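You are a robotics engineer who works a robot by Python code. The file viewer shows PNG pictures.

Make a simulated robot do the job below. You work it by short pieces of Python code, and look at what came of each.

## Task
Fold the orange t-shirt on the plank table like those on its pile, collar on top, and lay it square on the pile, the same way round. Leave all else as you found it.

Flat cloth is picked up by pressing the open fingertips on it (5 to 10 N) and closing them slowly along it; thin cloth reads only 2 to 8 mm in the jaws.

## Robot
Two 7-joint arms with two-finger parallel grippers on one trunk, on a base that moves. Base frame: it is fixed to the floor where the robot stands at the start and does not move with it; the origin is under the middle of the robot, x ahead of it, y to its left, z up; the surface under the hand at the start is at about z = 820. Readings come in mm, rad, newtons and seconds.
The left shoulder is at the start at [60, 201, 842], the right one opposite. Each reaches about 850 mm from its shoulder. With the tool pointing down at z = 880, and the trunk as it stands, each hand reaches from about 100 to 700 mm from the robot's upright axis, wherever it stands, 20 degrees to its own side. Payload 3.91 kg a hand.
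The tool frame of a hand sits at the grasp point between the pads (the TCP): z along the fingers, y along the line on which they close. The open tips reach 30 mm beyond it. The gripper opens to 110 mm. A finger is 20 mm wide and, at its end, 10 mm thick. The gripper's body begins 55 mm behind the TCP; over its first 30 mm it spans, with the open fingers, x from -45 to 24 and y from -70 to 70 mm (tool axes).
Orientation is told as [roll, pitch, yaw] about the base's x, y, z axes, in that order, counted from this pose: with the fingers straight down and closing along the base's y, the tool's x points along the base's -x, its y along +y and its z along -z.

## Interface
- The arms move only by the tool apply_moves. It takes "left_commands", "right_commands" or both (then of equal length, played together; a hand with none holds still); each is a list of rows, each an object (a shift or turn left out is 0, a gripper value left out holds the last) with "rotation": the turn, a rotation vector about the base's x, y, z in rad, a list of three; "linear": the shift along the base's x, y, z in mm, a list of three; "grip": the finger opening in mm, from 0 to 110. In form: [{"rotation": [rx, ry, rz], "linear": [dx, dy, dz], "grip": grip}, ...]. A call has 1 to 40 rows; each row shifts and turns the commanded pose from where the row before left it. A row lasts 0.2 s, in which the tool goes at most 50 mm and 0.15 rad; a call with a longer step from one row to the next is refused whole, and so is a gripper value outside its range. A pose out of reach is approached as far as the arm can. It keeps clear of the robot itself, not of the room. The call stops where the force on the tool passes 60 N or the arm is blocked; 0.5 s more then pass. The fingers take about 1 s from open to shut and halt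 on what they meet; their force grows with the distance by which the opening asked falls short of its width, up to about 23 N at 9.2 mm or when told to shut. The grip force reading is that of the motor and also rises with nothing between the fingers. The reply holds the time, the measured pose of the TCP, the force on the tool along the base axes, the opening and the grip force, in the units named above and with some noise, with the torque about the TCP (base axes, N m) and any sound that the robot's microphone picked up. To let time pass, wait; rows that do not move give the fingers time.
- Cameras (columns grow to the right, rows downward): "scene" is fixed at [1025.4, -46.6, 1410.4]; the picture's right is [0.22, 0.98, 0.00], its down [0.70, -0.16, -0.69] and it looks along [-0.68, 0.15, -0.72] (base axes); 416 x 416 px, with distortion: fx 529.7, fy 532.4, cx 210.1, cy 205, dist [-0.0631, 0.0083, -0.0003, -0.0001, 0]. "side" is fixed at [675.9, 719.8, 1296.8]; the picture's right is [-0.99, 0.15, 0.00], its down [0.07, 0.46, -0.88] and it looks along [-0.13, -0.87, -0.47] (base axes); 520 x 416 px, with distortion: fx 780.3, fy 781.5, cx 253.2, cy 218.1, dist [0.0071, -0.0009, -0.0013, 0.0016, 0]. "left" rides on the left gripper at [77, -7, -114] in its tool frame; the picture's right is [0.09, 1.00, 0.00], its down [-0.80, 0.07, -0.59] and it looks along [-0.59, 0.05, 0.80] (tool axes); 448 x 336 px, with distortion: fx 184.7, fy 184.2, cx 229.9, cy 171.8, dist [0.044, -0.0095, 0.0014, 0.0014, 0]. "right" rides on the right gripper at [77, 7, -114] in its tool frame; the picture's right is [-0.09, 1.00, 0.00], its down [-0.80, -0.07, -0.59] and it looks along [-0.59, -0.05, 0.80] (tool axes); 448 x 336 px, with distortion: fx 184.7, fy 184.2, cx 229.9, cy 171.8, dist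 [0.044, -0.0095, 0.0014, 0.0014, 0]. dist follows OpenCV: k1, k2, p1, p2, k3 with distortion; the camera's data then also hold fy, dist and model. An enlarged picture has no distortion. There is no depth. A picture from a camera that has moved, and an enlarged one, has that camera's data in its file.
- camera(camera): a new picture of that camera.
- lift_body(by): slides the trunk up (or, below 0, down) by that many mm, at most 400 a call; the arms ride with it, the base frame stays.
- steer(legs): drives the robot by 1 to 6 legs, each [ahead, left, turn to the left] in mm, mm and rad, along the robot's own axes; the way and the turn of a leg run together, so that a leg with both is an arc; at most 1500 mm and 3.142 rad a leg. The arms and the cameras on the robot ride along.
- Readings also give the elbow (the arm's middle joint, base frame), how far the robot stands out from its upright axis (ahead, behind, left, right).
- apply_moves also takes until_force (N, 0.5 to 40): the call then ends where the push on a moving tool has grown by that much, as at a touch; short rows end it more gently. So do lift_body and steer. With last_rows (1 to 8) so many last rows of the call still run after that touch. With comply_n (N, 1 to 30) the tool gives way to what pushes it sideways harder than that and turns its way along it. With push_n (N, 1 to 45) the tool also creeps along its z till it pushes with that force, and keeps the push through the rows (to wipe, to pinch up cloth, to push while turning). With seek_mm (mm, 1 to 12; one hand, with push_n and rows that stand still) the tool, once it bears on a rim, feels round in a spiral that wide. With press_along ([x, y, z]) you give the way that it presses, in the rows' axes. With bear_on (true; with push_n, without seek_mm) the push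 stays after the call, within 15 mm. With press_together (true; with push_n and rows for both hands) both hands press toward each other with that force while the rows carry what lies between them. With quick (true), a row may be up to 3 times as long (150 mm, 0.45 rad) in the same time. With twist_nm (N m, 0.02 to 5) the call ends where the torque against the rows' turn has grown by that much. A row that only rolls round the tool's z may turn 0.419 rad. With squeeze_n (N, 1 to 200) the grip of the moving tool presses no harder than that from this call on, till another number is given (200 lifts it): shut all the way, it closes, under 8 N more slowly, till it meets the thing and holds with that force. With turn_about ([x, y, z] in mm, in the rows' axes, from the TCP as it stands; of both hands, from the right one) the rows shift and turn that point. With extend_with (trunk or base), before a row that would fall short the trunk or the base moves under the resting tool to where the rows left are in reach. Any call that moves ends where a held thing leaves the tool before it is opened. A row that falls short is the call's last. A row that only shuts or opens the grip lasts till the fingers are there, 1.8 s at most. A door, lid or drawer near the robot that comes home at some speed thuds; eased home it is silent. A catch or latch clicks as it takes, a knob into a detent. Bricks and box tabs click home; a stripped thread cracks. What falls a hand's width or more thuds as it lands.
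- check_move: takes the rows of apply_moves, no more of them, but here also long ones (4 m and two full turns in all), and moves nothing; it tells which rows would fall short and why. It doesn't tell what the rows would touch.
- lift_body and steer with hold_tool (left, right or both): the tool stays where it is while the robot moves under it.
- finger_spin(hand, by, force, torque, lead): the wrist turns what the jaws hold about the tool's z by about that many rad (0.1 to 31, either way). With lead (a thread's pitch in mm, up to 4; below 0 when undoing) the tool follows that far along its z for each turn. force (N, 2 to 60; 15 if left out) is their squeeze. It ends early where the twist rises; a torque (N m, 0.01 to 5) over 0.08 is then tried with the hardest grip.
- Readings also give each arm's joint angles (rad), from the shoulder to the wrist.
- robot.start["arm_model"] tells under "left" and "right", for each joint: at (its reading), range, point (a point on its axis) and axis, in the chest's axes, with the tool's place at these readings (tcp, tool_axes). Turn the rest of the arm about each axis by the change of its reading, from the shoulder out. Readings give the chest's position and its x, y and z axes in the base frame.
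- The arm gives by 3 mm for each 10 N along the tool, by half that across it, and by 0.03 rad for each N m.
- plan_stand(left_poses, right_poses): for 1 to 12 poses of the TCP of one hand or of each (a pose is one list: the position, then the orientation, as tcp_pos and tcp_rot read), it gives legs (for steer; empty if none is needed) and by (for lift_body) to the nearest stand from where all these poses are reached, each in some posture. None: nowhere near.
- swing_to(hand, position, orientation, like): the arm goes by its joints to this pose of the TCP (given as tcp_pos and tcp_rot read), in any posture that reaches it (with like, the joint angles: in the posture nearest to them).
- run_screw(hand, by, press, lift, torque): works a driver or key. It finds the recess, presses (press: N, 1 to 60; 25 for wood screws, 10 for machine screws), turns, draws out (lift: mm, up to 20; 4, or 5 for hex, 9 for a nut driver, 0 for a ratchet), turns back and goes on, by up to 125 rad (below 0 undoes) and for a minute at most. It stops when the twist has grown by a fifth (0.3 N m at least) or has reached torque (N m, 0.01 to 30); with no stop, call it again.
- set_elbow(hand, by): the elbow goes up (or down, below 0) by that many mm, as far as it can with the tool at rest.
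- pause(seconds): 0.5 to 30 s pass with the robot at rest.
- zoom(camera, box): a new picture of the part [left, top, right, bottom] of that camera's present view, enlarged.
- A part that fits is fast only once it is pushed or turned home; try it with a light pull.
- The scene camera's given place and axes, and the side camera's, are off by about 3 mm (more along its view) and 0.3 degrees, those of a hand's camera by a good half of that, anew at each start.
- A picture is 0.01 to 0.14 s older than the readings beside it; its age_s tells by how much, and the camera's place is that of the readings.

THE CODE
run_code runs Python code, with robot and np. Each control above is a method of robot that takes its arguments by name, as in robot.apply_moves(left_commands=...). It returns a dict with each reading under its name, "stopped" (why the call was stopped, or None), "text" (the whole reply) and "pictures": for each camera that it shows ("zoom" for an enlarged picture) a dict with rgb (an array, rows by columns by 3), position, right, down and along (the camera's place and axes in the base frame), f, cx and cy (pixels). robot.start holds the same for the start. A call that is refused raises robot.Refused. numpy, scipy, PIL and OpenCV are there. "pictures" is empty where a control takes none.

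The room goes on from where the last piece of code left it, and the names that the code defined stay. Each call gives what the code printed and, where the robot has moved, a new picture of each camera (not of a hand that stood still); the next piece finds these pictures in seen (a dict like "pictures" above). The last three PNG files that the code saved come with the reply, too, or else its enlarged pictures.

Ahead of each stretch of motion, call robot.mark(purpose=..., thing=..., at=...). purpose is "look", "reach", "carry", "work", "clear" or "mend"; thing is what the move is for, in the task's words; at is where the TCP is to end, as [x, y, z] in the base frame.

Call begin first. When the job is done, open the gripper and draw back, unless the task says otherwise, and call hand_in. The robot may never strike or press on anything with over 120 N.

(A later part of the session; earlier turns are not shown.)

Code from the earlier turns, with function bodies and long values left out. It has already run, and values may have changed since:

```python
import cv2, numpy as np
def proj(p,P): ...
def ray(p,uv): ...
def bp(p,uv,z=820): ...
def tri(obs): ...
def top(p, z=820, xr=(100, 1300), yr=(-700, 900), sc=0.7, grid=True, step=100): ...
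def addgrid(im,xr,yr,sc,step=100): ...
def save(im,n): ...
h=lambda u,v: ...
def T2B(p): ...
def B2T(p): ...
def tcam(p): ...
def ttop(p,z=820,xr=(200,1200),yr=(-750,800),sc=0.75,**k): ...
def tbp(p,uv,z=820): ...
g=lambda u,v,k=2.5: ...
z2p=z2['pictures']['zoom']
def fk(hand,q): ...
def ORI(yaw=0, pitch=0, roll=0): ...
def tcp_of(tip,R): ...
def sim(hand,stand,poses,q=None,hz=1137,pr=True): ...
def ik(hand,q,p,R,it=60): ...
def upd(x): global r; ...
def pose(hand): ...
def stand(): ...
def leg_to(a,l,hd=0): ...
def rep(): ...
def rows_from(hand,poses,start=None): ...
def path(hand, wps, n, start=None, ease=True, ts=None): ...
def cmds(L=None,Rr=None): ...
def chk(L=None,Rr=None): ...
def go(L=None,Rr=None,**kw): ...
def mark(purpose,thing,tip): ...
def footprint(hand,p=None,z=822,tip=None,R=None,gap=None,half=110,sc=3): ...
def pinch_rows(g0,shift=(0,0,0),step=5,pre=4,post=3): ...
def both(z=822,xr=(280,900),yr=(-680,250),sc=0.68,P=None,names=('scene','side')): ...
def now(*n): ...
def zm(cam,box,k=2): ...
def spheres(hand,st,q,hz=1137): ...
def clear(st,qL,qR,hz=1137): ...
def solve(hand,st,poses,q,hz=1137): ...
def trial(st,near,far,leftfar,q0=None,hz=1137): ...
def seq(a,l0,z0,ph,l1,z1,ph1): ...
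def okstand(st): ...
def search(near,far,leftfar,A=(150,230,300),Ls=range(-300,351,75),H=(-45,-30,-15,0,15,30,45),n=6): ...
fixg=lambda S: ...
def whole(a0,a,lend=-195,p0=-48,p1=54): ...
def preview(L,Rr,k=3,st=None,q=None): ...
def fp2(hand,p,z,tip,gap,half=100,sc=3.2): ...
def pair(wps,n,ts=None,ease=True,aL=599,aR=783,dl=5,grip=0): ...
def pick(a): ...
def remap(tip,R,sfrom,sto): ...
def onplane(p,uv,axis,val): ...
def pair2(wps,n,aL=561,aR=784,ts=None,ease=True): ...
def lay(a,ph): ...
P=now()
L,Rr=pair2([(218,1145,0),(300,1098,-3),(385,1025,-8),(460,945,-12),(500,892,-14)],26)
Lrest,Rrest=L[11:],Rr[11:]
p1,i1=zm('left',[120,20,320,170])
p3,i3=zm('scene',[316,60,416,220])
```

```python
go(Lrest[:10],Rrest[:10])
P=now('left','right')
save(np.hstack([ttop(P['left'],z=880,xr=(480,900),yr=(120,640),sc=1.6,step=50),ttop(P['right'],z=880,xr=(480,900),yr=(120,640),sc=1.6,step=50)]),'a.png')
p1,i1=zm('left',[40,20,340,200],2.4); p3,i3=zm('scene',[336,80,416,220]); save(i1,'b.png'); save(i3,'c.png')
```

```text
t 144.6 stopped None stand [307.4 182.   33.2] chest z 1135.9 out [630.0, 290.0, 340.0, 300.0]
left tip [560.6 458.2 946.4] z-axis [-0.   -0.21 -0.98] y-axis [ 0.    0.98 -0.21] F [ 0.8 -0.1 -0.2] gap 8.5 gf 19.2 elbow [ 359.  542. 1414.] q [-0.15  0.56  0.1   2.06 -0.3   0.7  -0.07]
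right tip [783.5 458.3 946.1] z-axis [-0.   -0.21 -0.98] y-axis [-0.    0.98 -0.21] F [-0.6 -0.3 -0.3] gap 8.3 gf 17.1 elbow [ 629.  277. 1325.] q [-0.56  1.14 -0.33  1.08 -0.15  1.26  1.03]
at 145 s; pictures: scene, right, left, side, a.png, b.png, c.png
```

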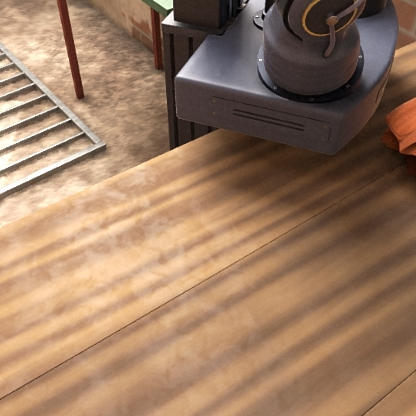

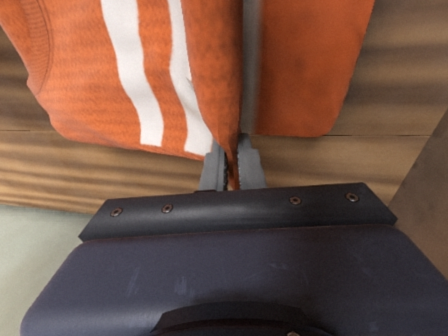

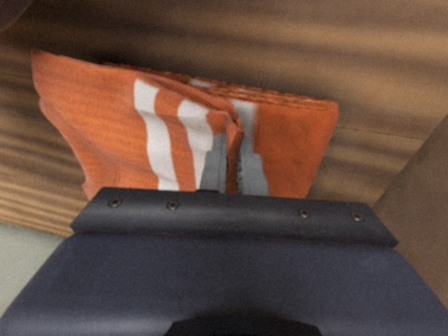

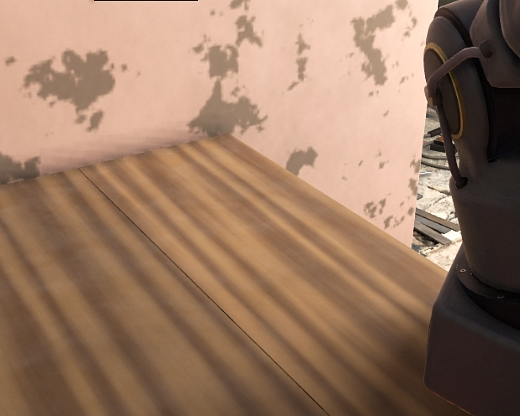

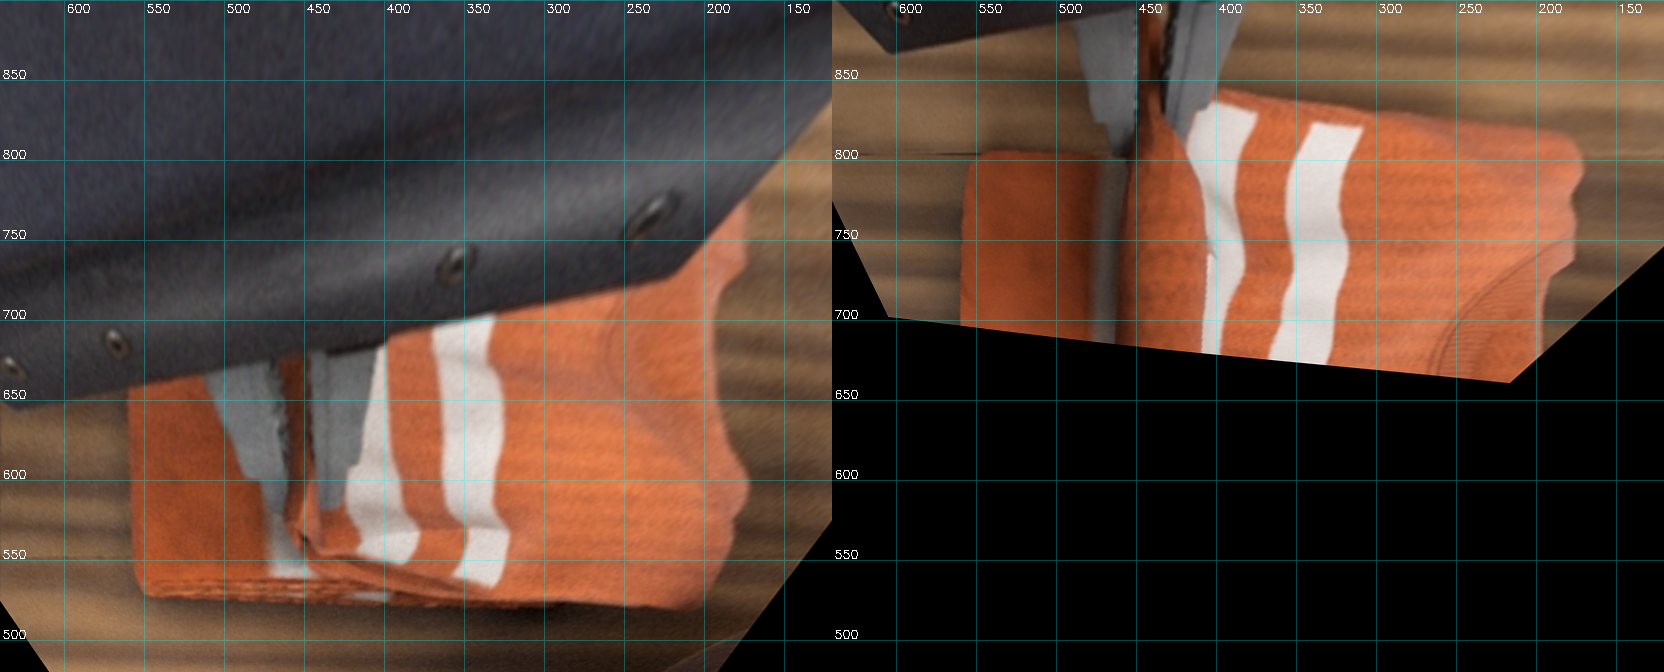

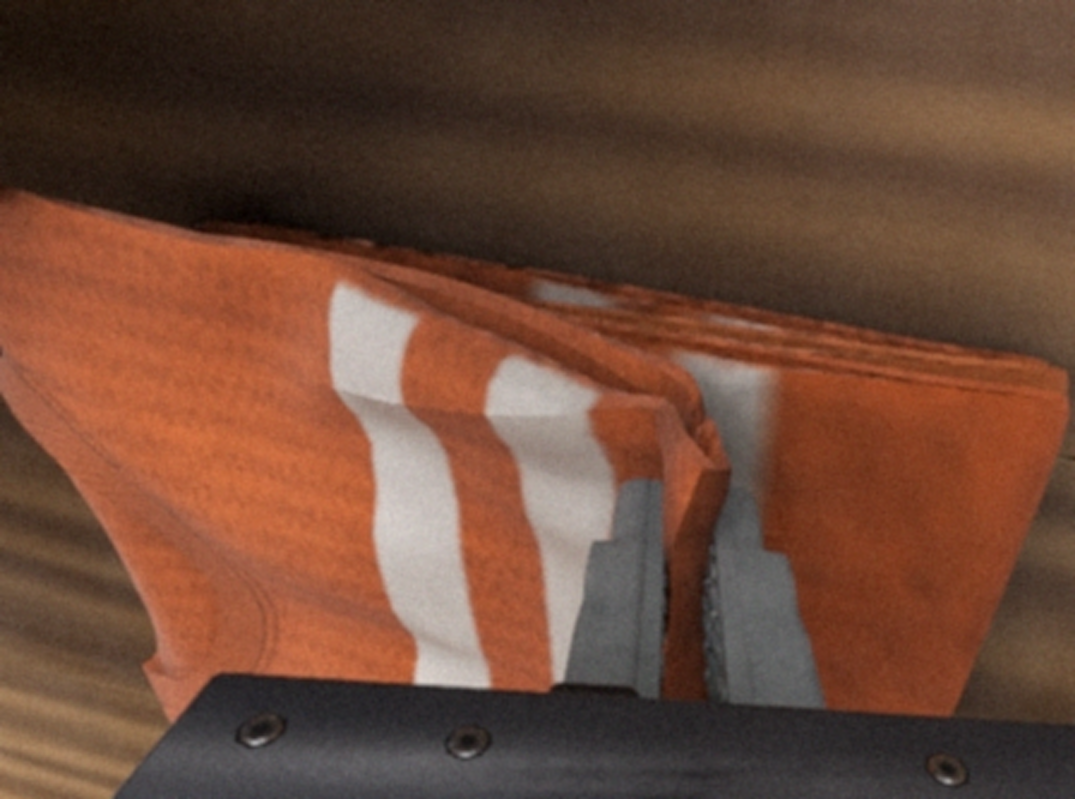

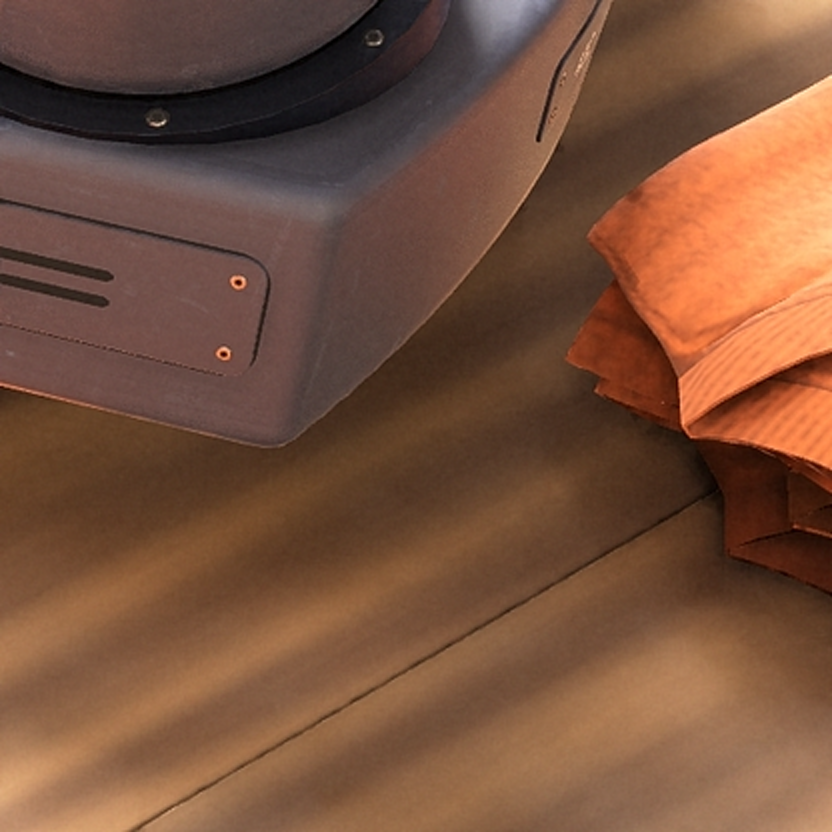

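```python
L,Rr=pair2([(488,912,-13),(508,890,-14)],7,aL=566,aR=789)
go(L,Rr)
P=now('left','right')
save(np.hstack([ttop(P['left'],z=885,xr=(480,900),yr=(120,640),sc=1.6,step=50),ttop(P['right'],z=885,xr=(480,900),yr=(120,640),sc=1.6,step=50)]),'a.png')
p3,i3=zm('scene',[336,80,416,220]); save(i3,'c.png')
```

```text
t 146.5 stopped None stand [307.4 181.9  33.2] chest z 1136.0 out [670.0, 290.0, 360.0, 300.0]
left tip [566.3 507.9 890.9] z-axis [ 0.   -0.24 -0.97] y-axis [-0.01  0.97 -0.24] F [ 0.6 -1.9  3.7] gap 8.7 gf 18.8 elbow [ 385.  583. 1375.] q [ 0.02  0.72  0.08  1.96 -0.32  0.63 -0.23]
right tip [788.4 507.7 891.5] z-axis [ 0.   -0.25 -0.97] y-axis [-0.    0.97 -0.25] F [ 0.  -2.   4.1] gap 9.0 gf 19.0 elbow [ 636.  320. 1244.] q [-0.52  1.41 -0.32  0.73 -0.14  1.38  1.06]
at 147 s; pictures: scene, right, left, side, a.png, c.png
```

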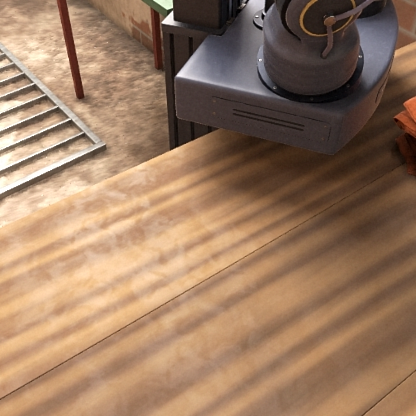

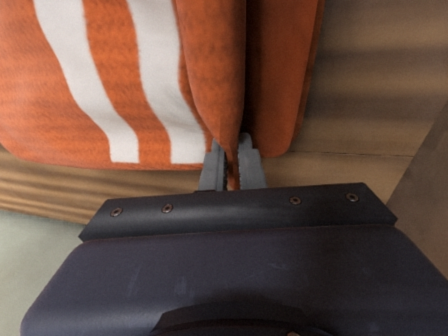

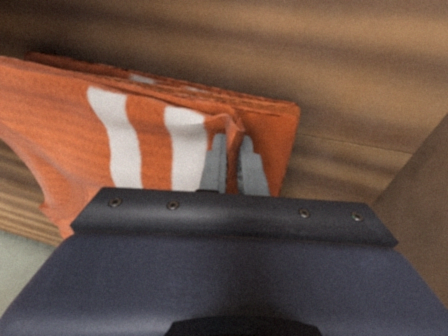

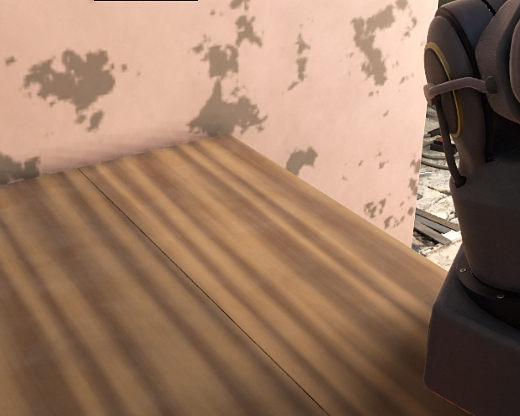

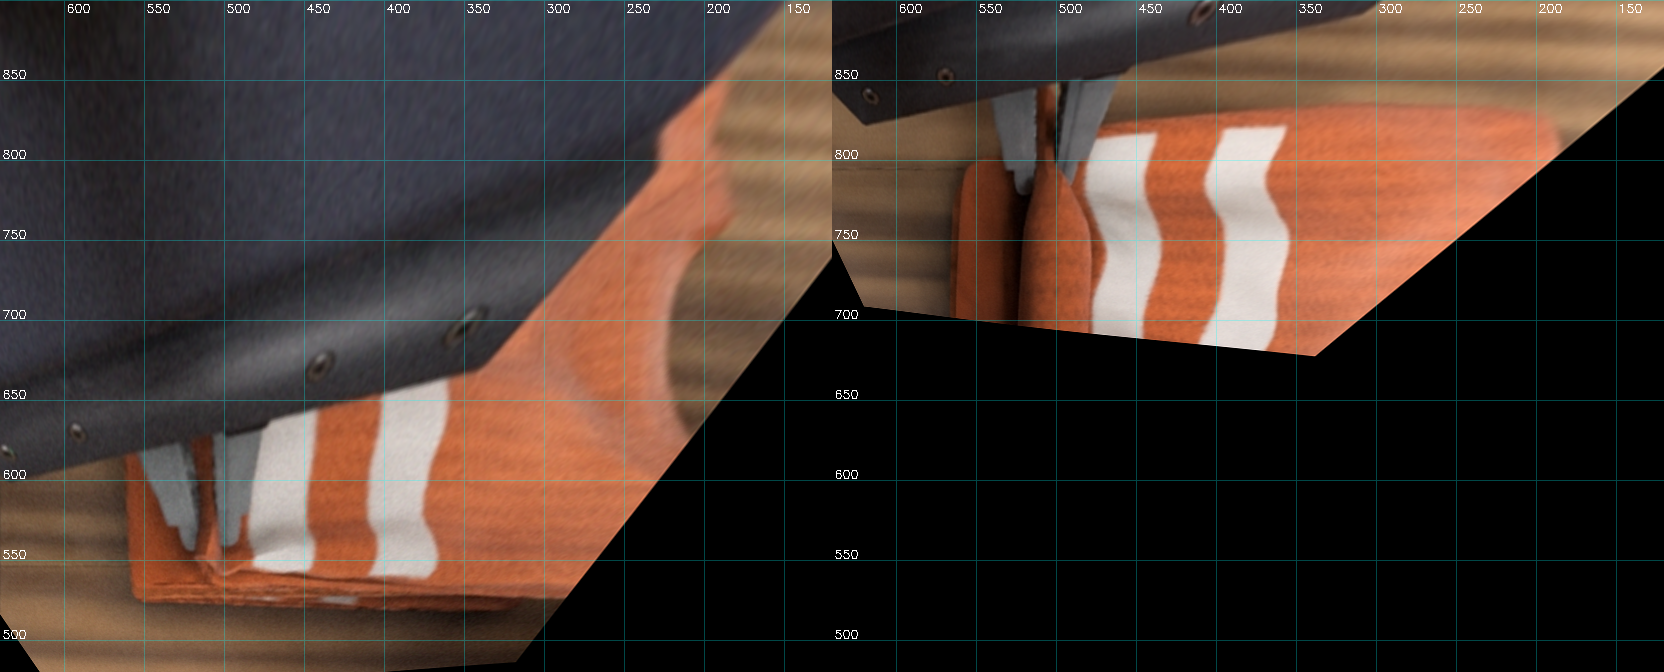

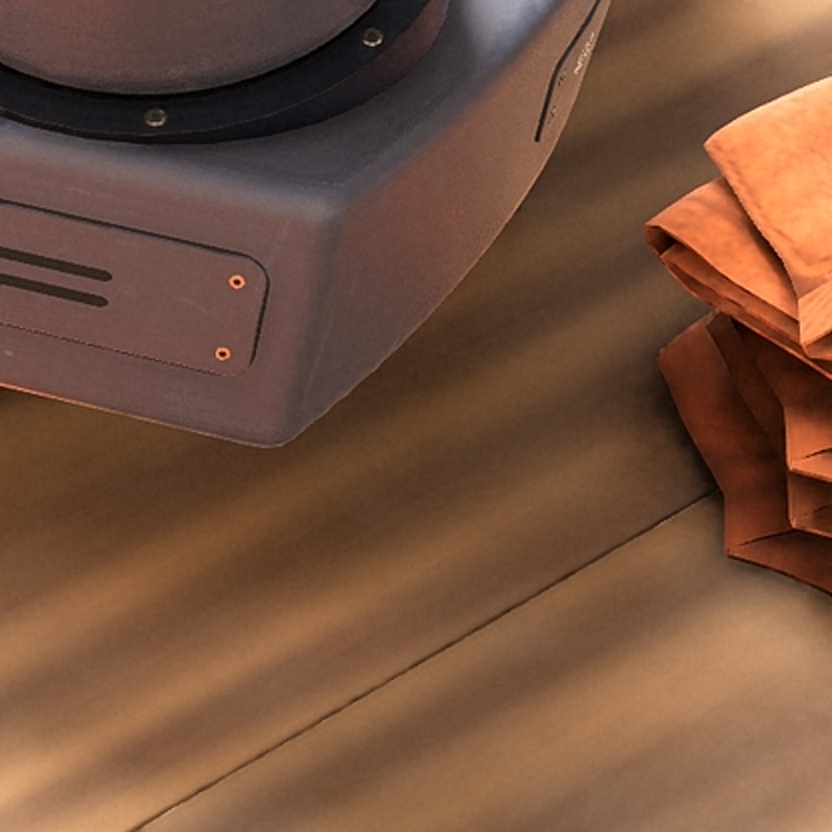

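```python
mark('clear','folded orange t-shirt on the pile',(566,528,900))
L=path('left',[((566,528,899),ORI(0,0,-5),50)],6,ease=False); Rr=path('right',[((789,528,899),ORI(0,0,-5),50)],6,ease=False)
chk(L,Rr); go(L,Rr)
p1,i1=zm('left',[120,60,320,200]); p2,i2=zm('right',[120,20,340,200]); save(np.hstack([i1,i2]),'a.png')
```

```text
left_commands 6 max step 3.0 0.026
right_commands 6 max step 3.0 0.027
every row is in reach
t 148.5 stopped None stand [307.4 182.   33.2] chest z 1135.9 out [650.0, 290.0, 330.0, 300.0]
left tip [565.4 528.5 897.5] z-axis [-0.   -0.09 -1.  ] y-axis [ 0.    1.   -0.09] F [ 0.2  0.2 -0.2] gap 50.1 gf 0.0 elbow [ 391.  554. 1393.] q [-0.13  0.68 -0.05  1.99 -0.44  0.59 -0.1 ]
right tip [789.7 528.3 898.1] z-axis [ 0.   -0.09 -1.  ] y-axis [ 0.    1.   -0.09] F [-0.5  0.2  0. ] gap 50.1 gf 0.0 elbow [ 640.  307. 1268.] q [-0.51  1.33 -0.28  0.84 -0.1   1.2   1.04]
at 149 s; pictures: scene, right, left, side, a.png
```

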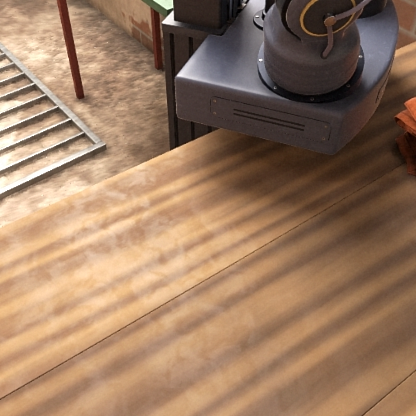

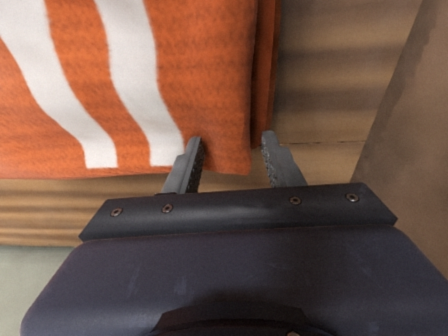

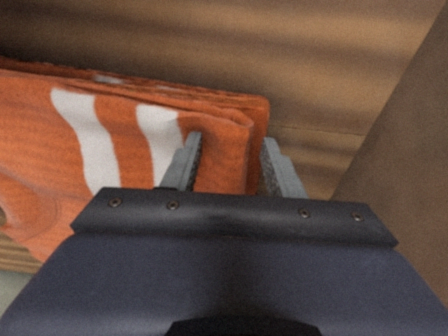

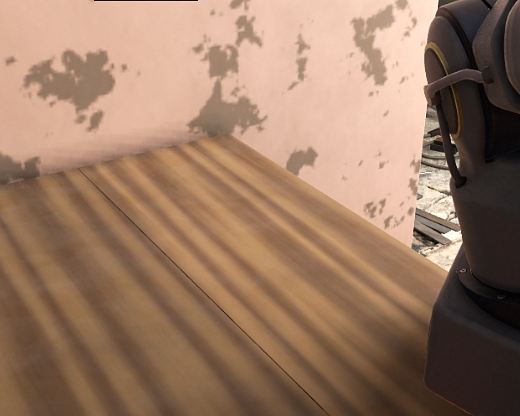

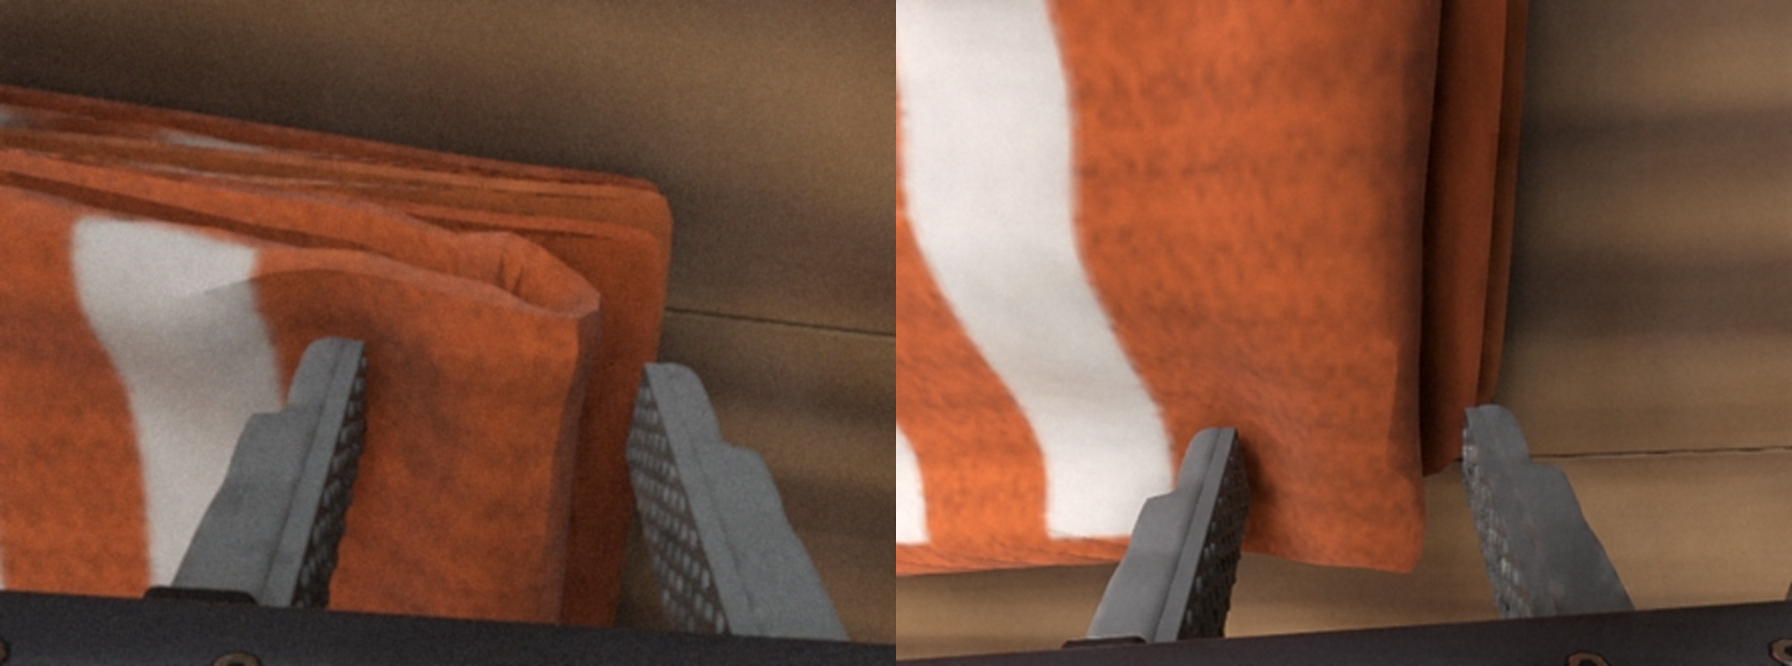

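```python
mark('clear','folded orange t-shirt on the pile',(580,440,1190))
L=path('left',[((566,527,950),ORI(0,0,-3),62),((580,440,1190),ORI(0,0,0),110)],14,ts=[0,.2,1])
Rr=path('right',[((789,526,950),ORI(0,0,-3),62),((690,200,1150),ORI(0,0,0),110)],14,ts=[0,.2,1])
chk(L,Rr); preview(L,Rr,2)
```

```text
left_commands 14 max step 27.6 0.012
right_commands 14 max step 49.0 0.012
every row is in reach
1 0 0 (69, 82, 179) [-0.16  0.63 -0.04  1.98 -0.43  0.66 -0.1 ] [-0.51  1.29 -0.28  0.84 -0.1   1.23  1.04]
3 0 0 (67, 86, 187) [-0.2   0.53 -0.03  1.97 -0.41  0.77 -0.08] [-0.53  1.21 -0.27  0.87 -0.09  1.26  1.03]
5 0 0 (59, 95, 200) [-0.25  0.44 -0.    1.94 -0.39  0.91 -0.07] [-0.56  1.06 -0.28  1.03 -0.1   1.25  1.02]
7 0 0 (55, 112, 218) [-0.32  0.35  0.03  1.89 -0.36  1.06 -0.03] [-0.6   0.82 -0.3   1.3  -0.13  1.2   1.01]
9 0 0 (77, 135, 235) [-0.39  0.3   0.07  1.81 -0.34  1.22  0.03] [-0.65  0.54 -0.34  1.58 -0.18  1.19  1.  ]
11 0 0 (118, 149, 251) [-0.46  0.27  0.1   1.72 -0.32  1.35  0.09] [-0.69  0.25 -0.38  1.81 -0.26  1.24  1.  ]
13 0 0 (147, 154, 234) [-0.52  0.27  0.13  1.64 -0.31  1.46  0.14] [-0.72 -0.02 -0.38  1.94 -0.35  1.35  1.01]
at 149 s; pictures: scene, side
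```

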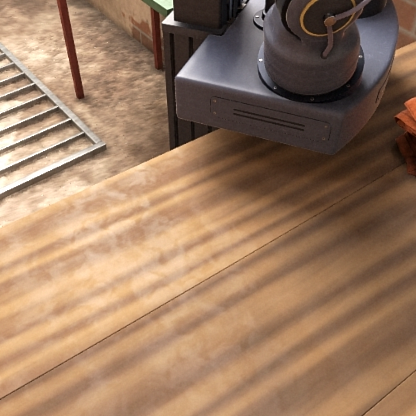

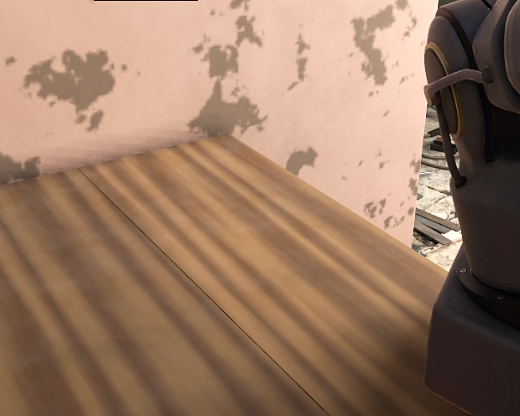

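```python
L=path('left',[((566,527,950),ORI(0,0,-3),62),((585,420,1200),ORI(0,0,0),110)],16,ts=[0,.2,1])
Rr=path('right',[((789,526,950),ORI(0,0,-3),62),((650,130,1150),ORI(0,0,0),110)],16,ts=[0,.17,1],ease=False)
chk(L,Rr); go(L,Rr)
P=now()
pf1,i1=zm('left',[110,30,350,210],2.4); pf2,i2=zm('right',[240,0,448,180],2.4)
save(i1,'a.png'); save(i2,'b.png')
save(ttop(pf1,z=900,xr=(480,900),yr=(130,660),sc=2,step=50),'c.png')
```

```text
left_commands 16 max step 25.9 0.01
right_commands 16 max step 56.9 0.014
every row is in reach
Traceback (most recent call last):
  File "code79", line 4, in <module>
    chk(L,Rr); go(L,Rr)
               ~~^^^^^^
  File "code15", line 53, in go
    x=upd(robot.apply_moves(**cmds(L,Rr),**kw)); rep(); return x
          ~~~~~~~~~~~~~~~~~^^^^^^^^^^^^^^^^^^^
Refused: row 14 steps farther than a row can; nothing moved
at 149 s; pictures: scene, side
```

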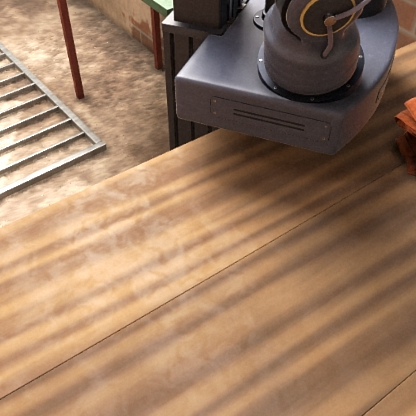

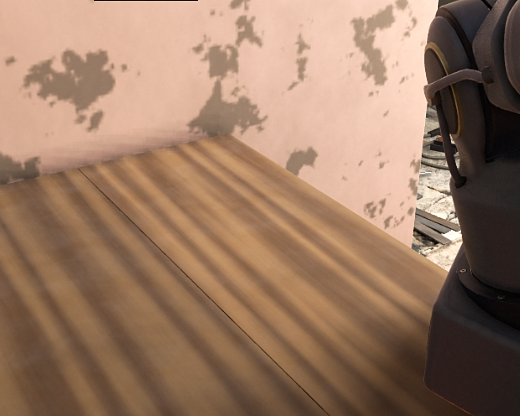

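```python
L=path('left',[((566,527,950),ORI(0,0,-3),62),((585,420,1200),ORI(0,0,0),110)],18,ts=[0,.2,1])
Rr=path('right',[((789,526,950),ORI(0,0,-3),62),((660,150,1150),ORI(0,0,0),110)],18,ts=[0,.17,1])
chk(L,Rr); go(L,Rr)
P=now()
pf1,i1=zm('left',[110,30,350,210],2.4); pf2,i2=zm('right',[240,0,448,180],2.4)
save(i1,'a.png'); save(i2,'b.png')
save(ttop(pf1,z=900,xr=(480,900),yr=(130,660),sc=2,step=50),'c.png')
```

```text
left_commands 18 max step 23.1 0.01
right_commands 18 max step 42.2 0.01
every row is in reach
t 153.5 stopped None stand [307.4 182.   33.2] chest z 1135.9 out [410.0, 290.0, 340.0, 440.0]
left tip [ 584.8  419.9 1199.6] z-axis [ 0.  0. -1.] y-axis [0. 1. 0.] F [0.1 0.3 0. ] gap 107.6 gf 0.0 elbow [ 278.  483. 1459.] q [-0.57  0.27  0.15  1.62 -0.3   1.49  0.2 ]
right tip [ 659.7  150.4 1149.8] z-axis [-0.    0.01 -1.  ] y-axis [-0.    1.    0.01] F [-0.3  0.3  0.1] gap 107.9 gf 0.1 elbow [ 506. -121. 1427.] q [-0.72 -0.24 -0.34  2.08 -0.4   1.43  1.05]
at 153 s; pictures: scene, right, left, side, a.png, b.png, c.png
```

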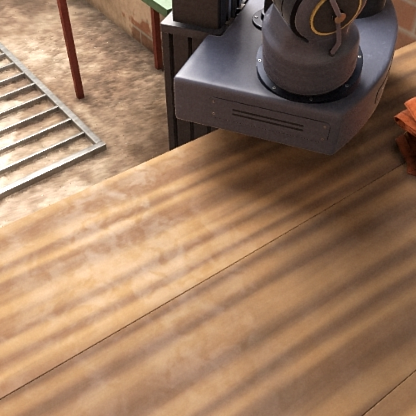

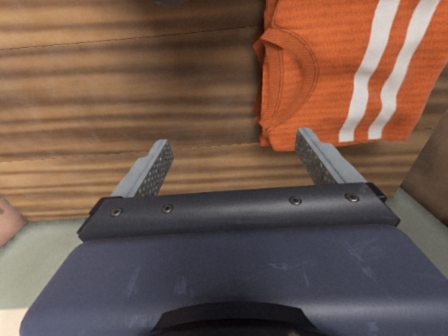

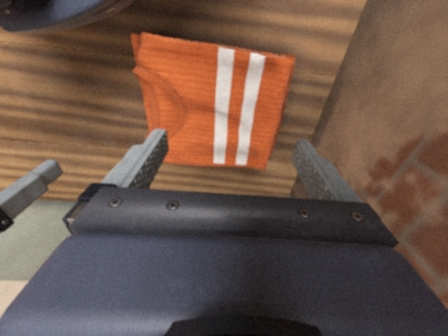

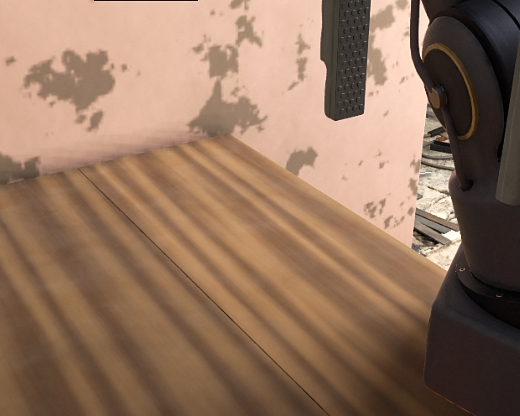

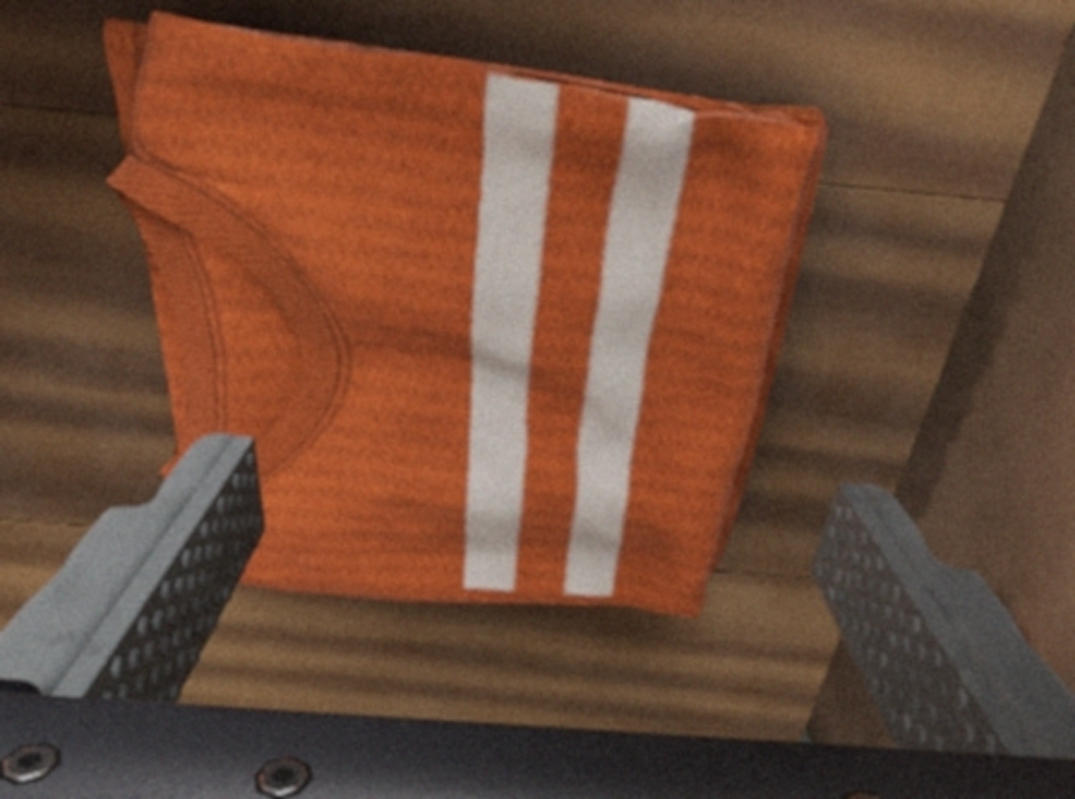

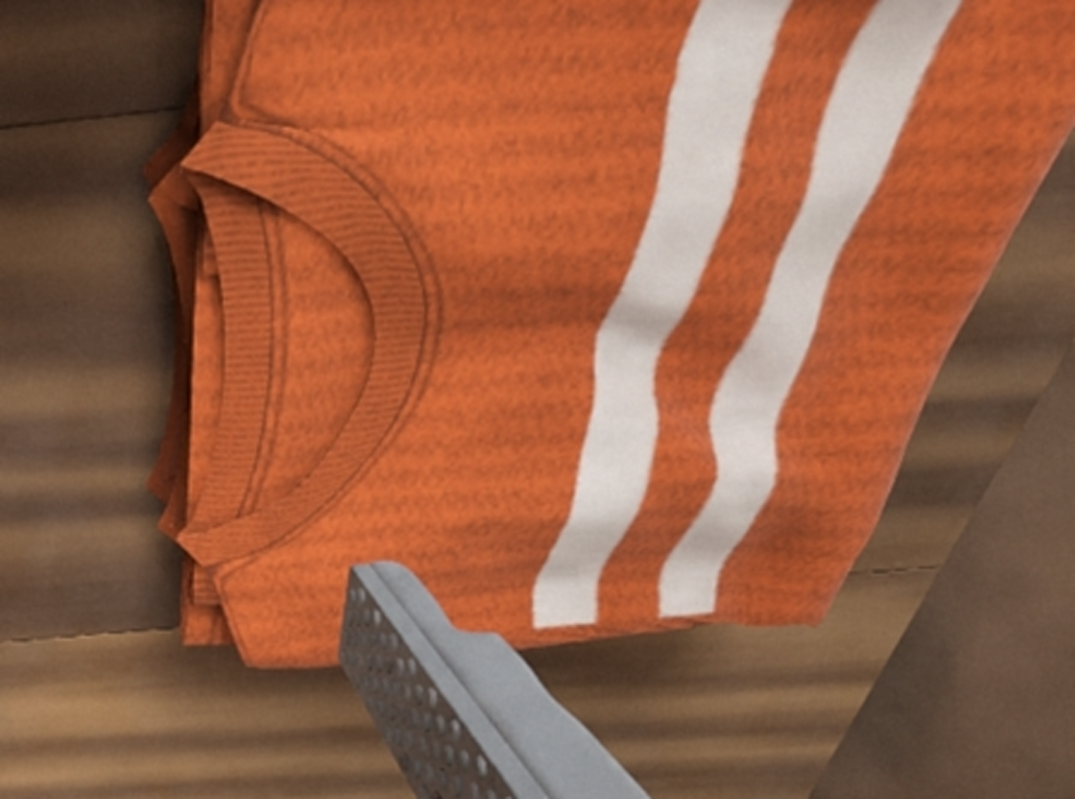

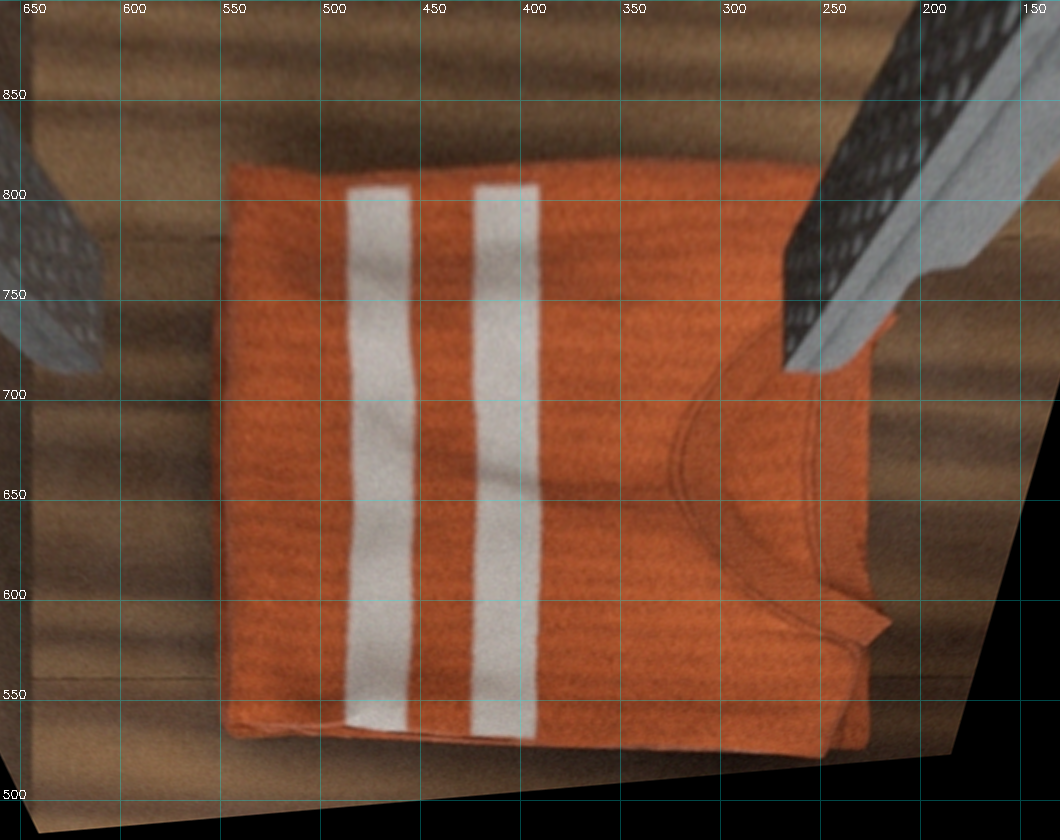

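```python
ta,tb=tcam(pf1),tcam(pf2)
for n,a,b in [('near collar tip',(107,182),(181,165)),('far fold corner',(698,616),(822,625)),('stripe1 far a',(464,588),(533,628)),('stripe2 far b',(612,597),(714,612)),('front neck',(350,360),(440,310))]:
    print(n,tri([(ta,g(*a,2.4)),(tb,g(*b,2.4))])[0])
ze=robot.zoom(camera='scene',box=[336,90,416,250])['pictures']['zoom']
save(cv2.resize(np.hstack([z2p['rgb'],ze['rgb']]),None,fx=1.6,fy=1.6,interpolation=cv2.INTER_CUBIC),'a.png')
```

```text
near collar tip [592.1 211.2 891.5]
far fold corner [816.9 545.4 902.1]
stripe1 far a [803.  391.8 907.5]
stripe2 far b [805.5 486.9 901.8]
front neck [659.4 323.4 896.6]
at 153 s; pictures: a.png
```

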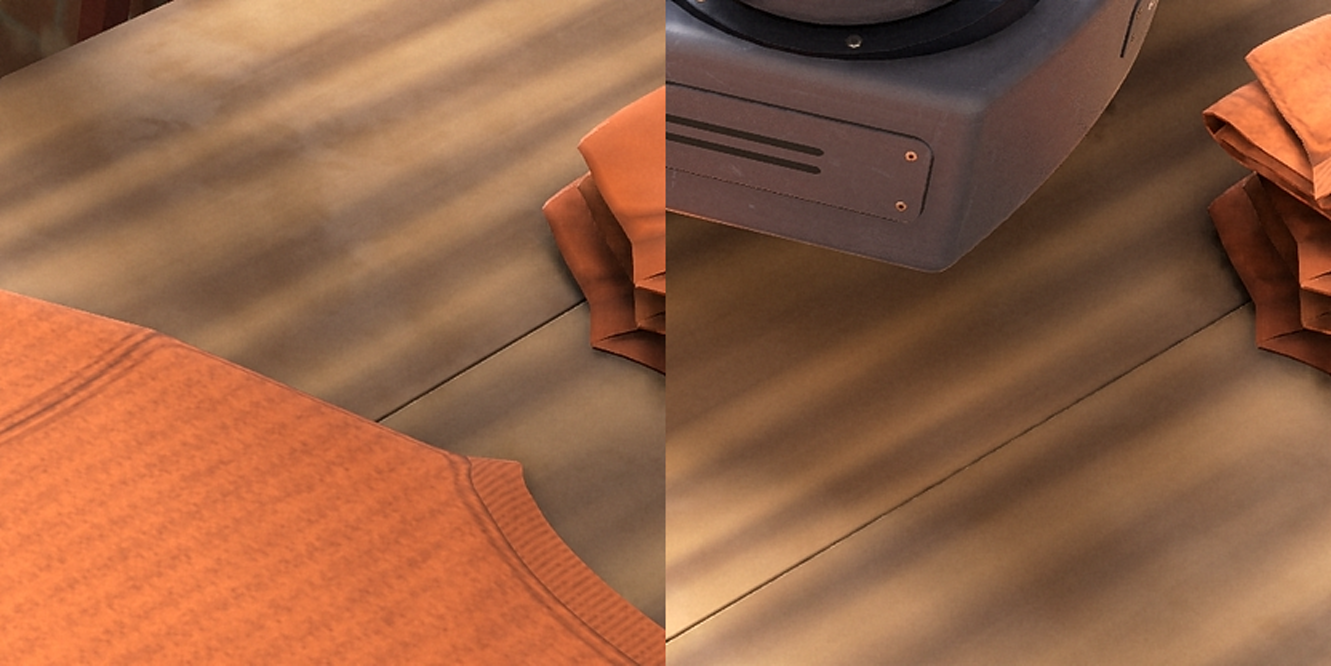

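Request:
hand_in()

```text
Handed in.
```

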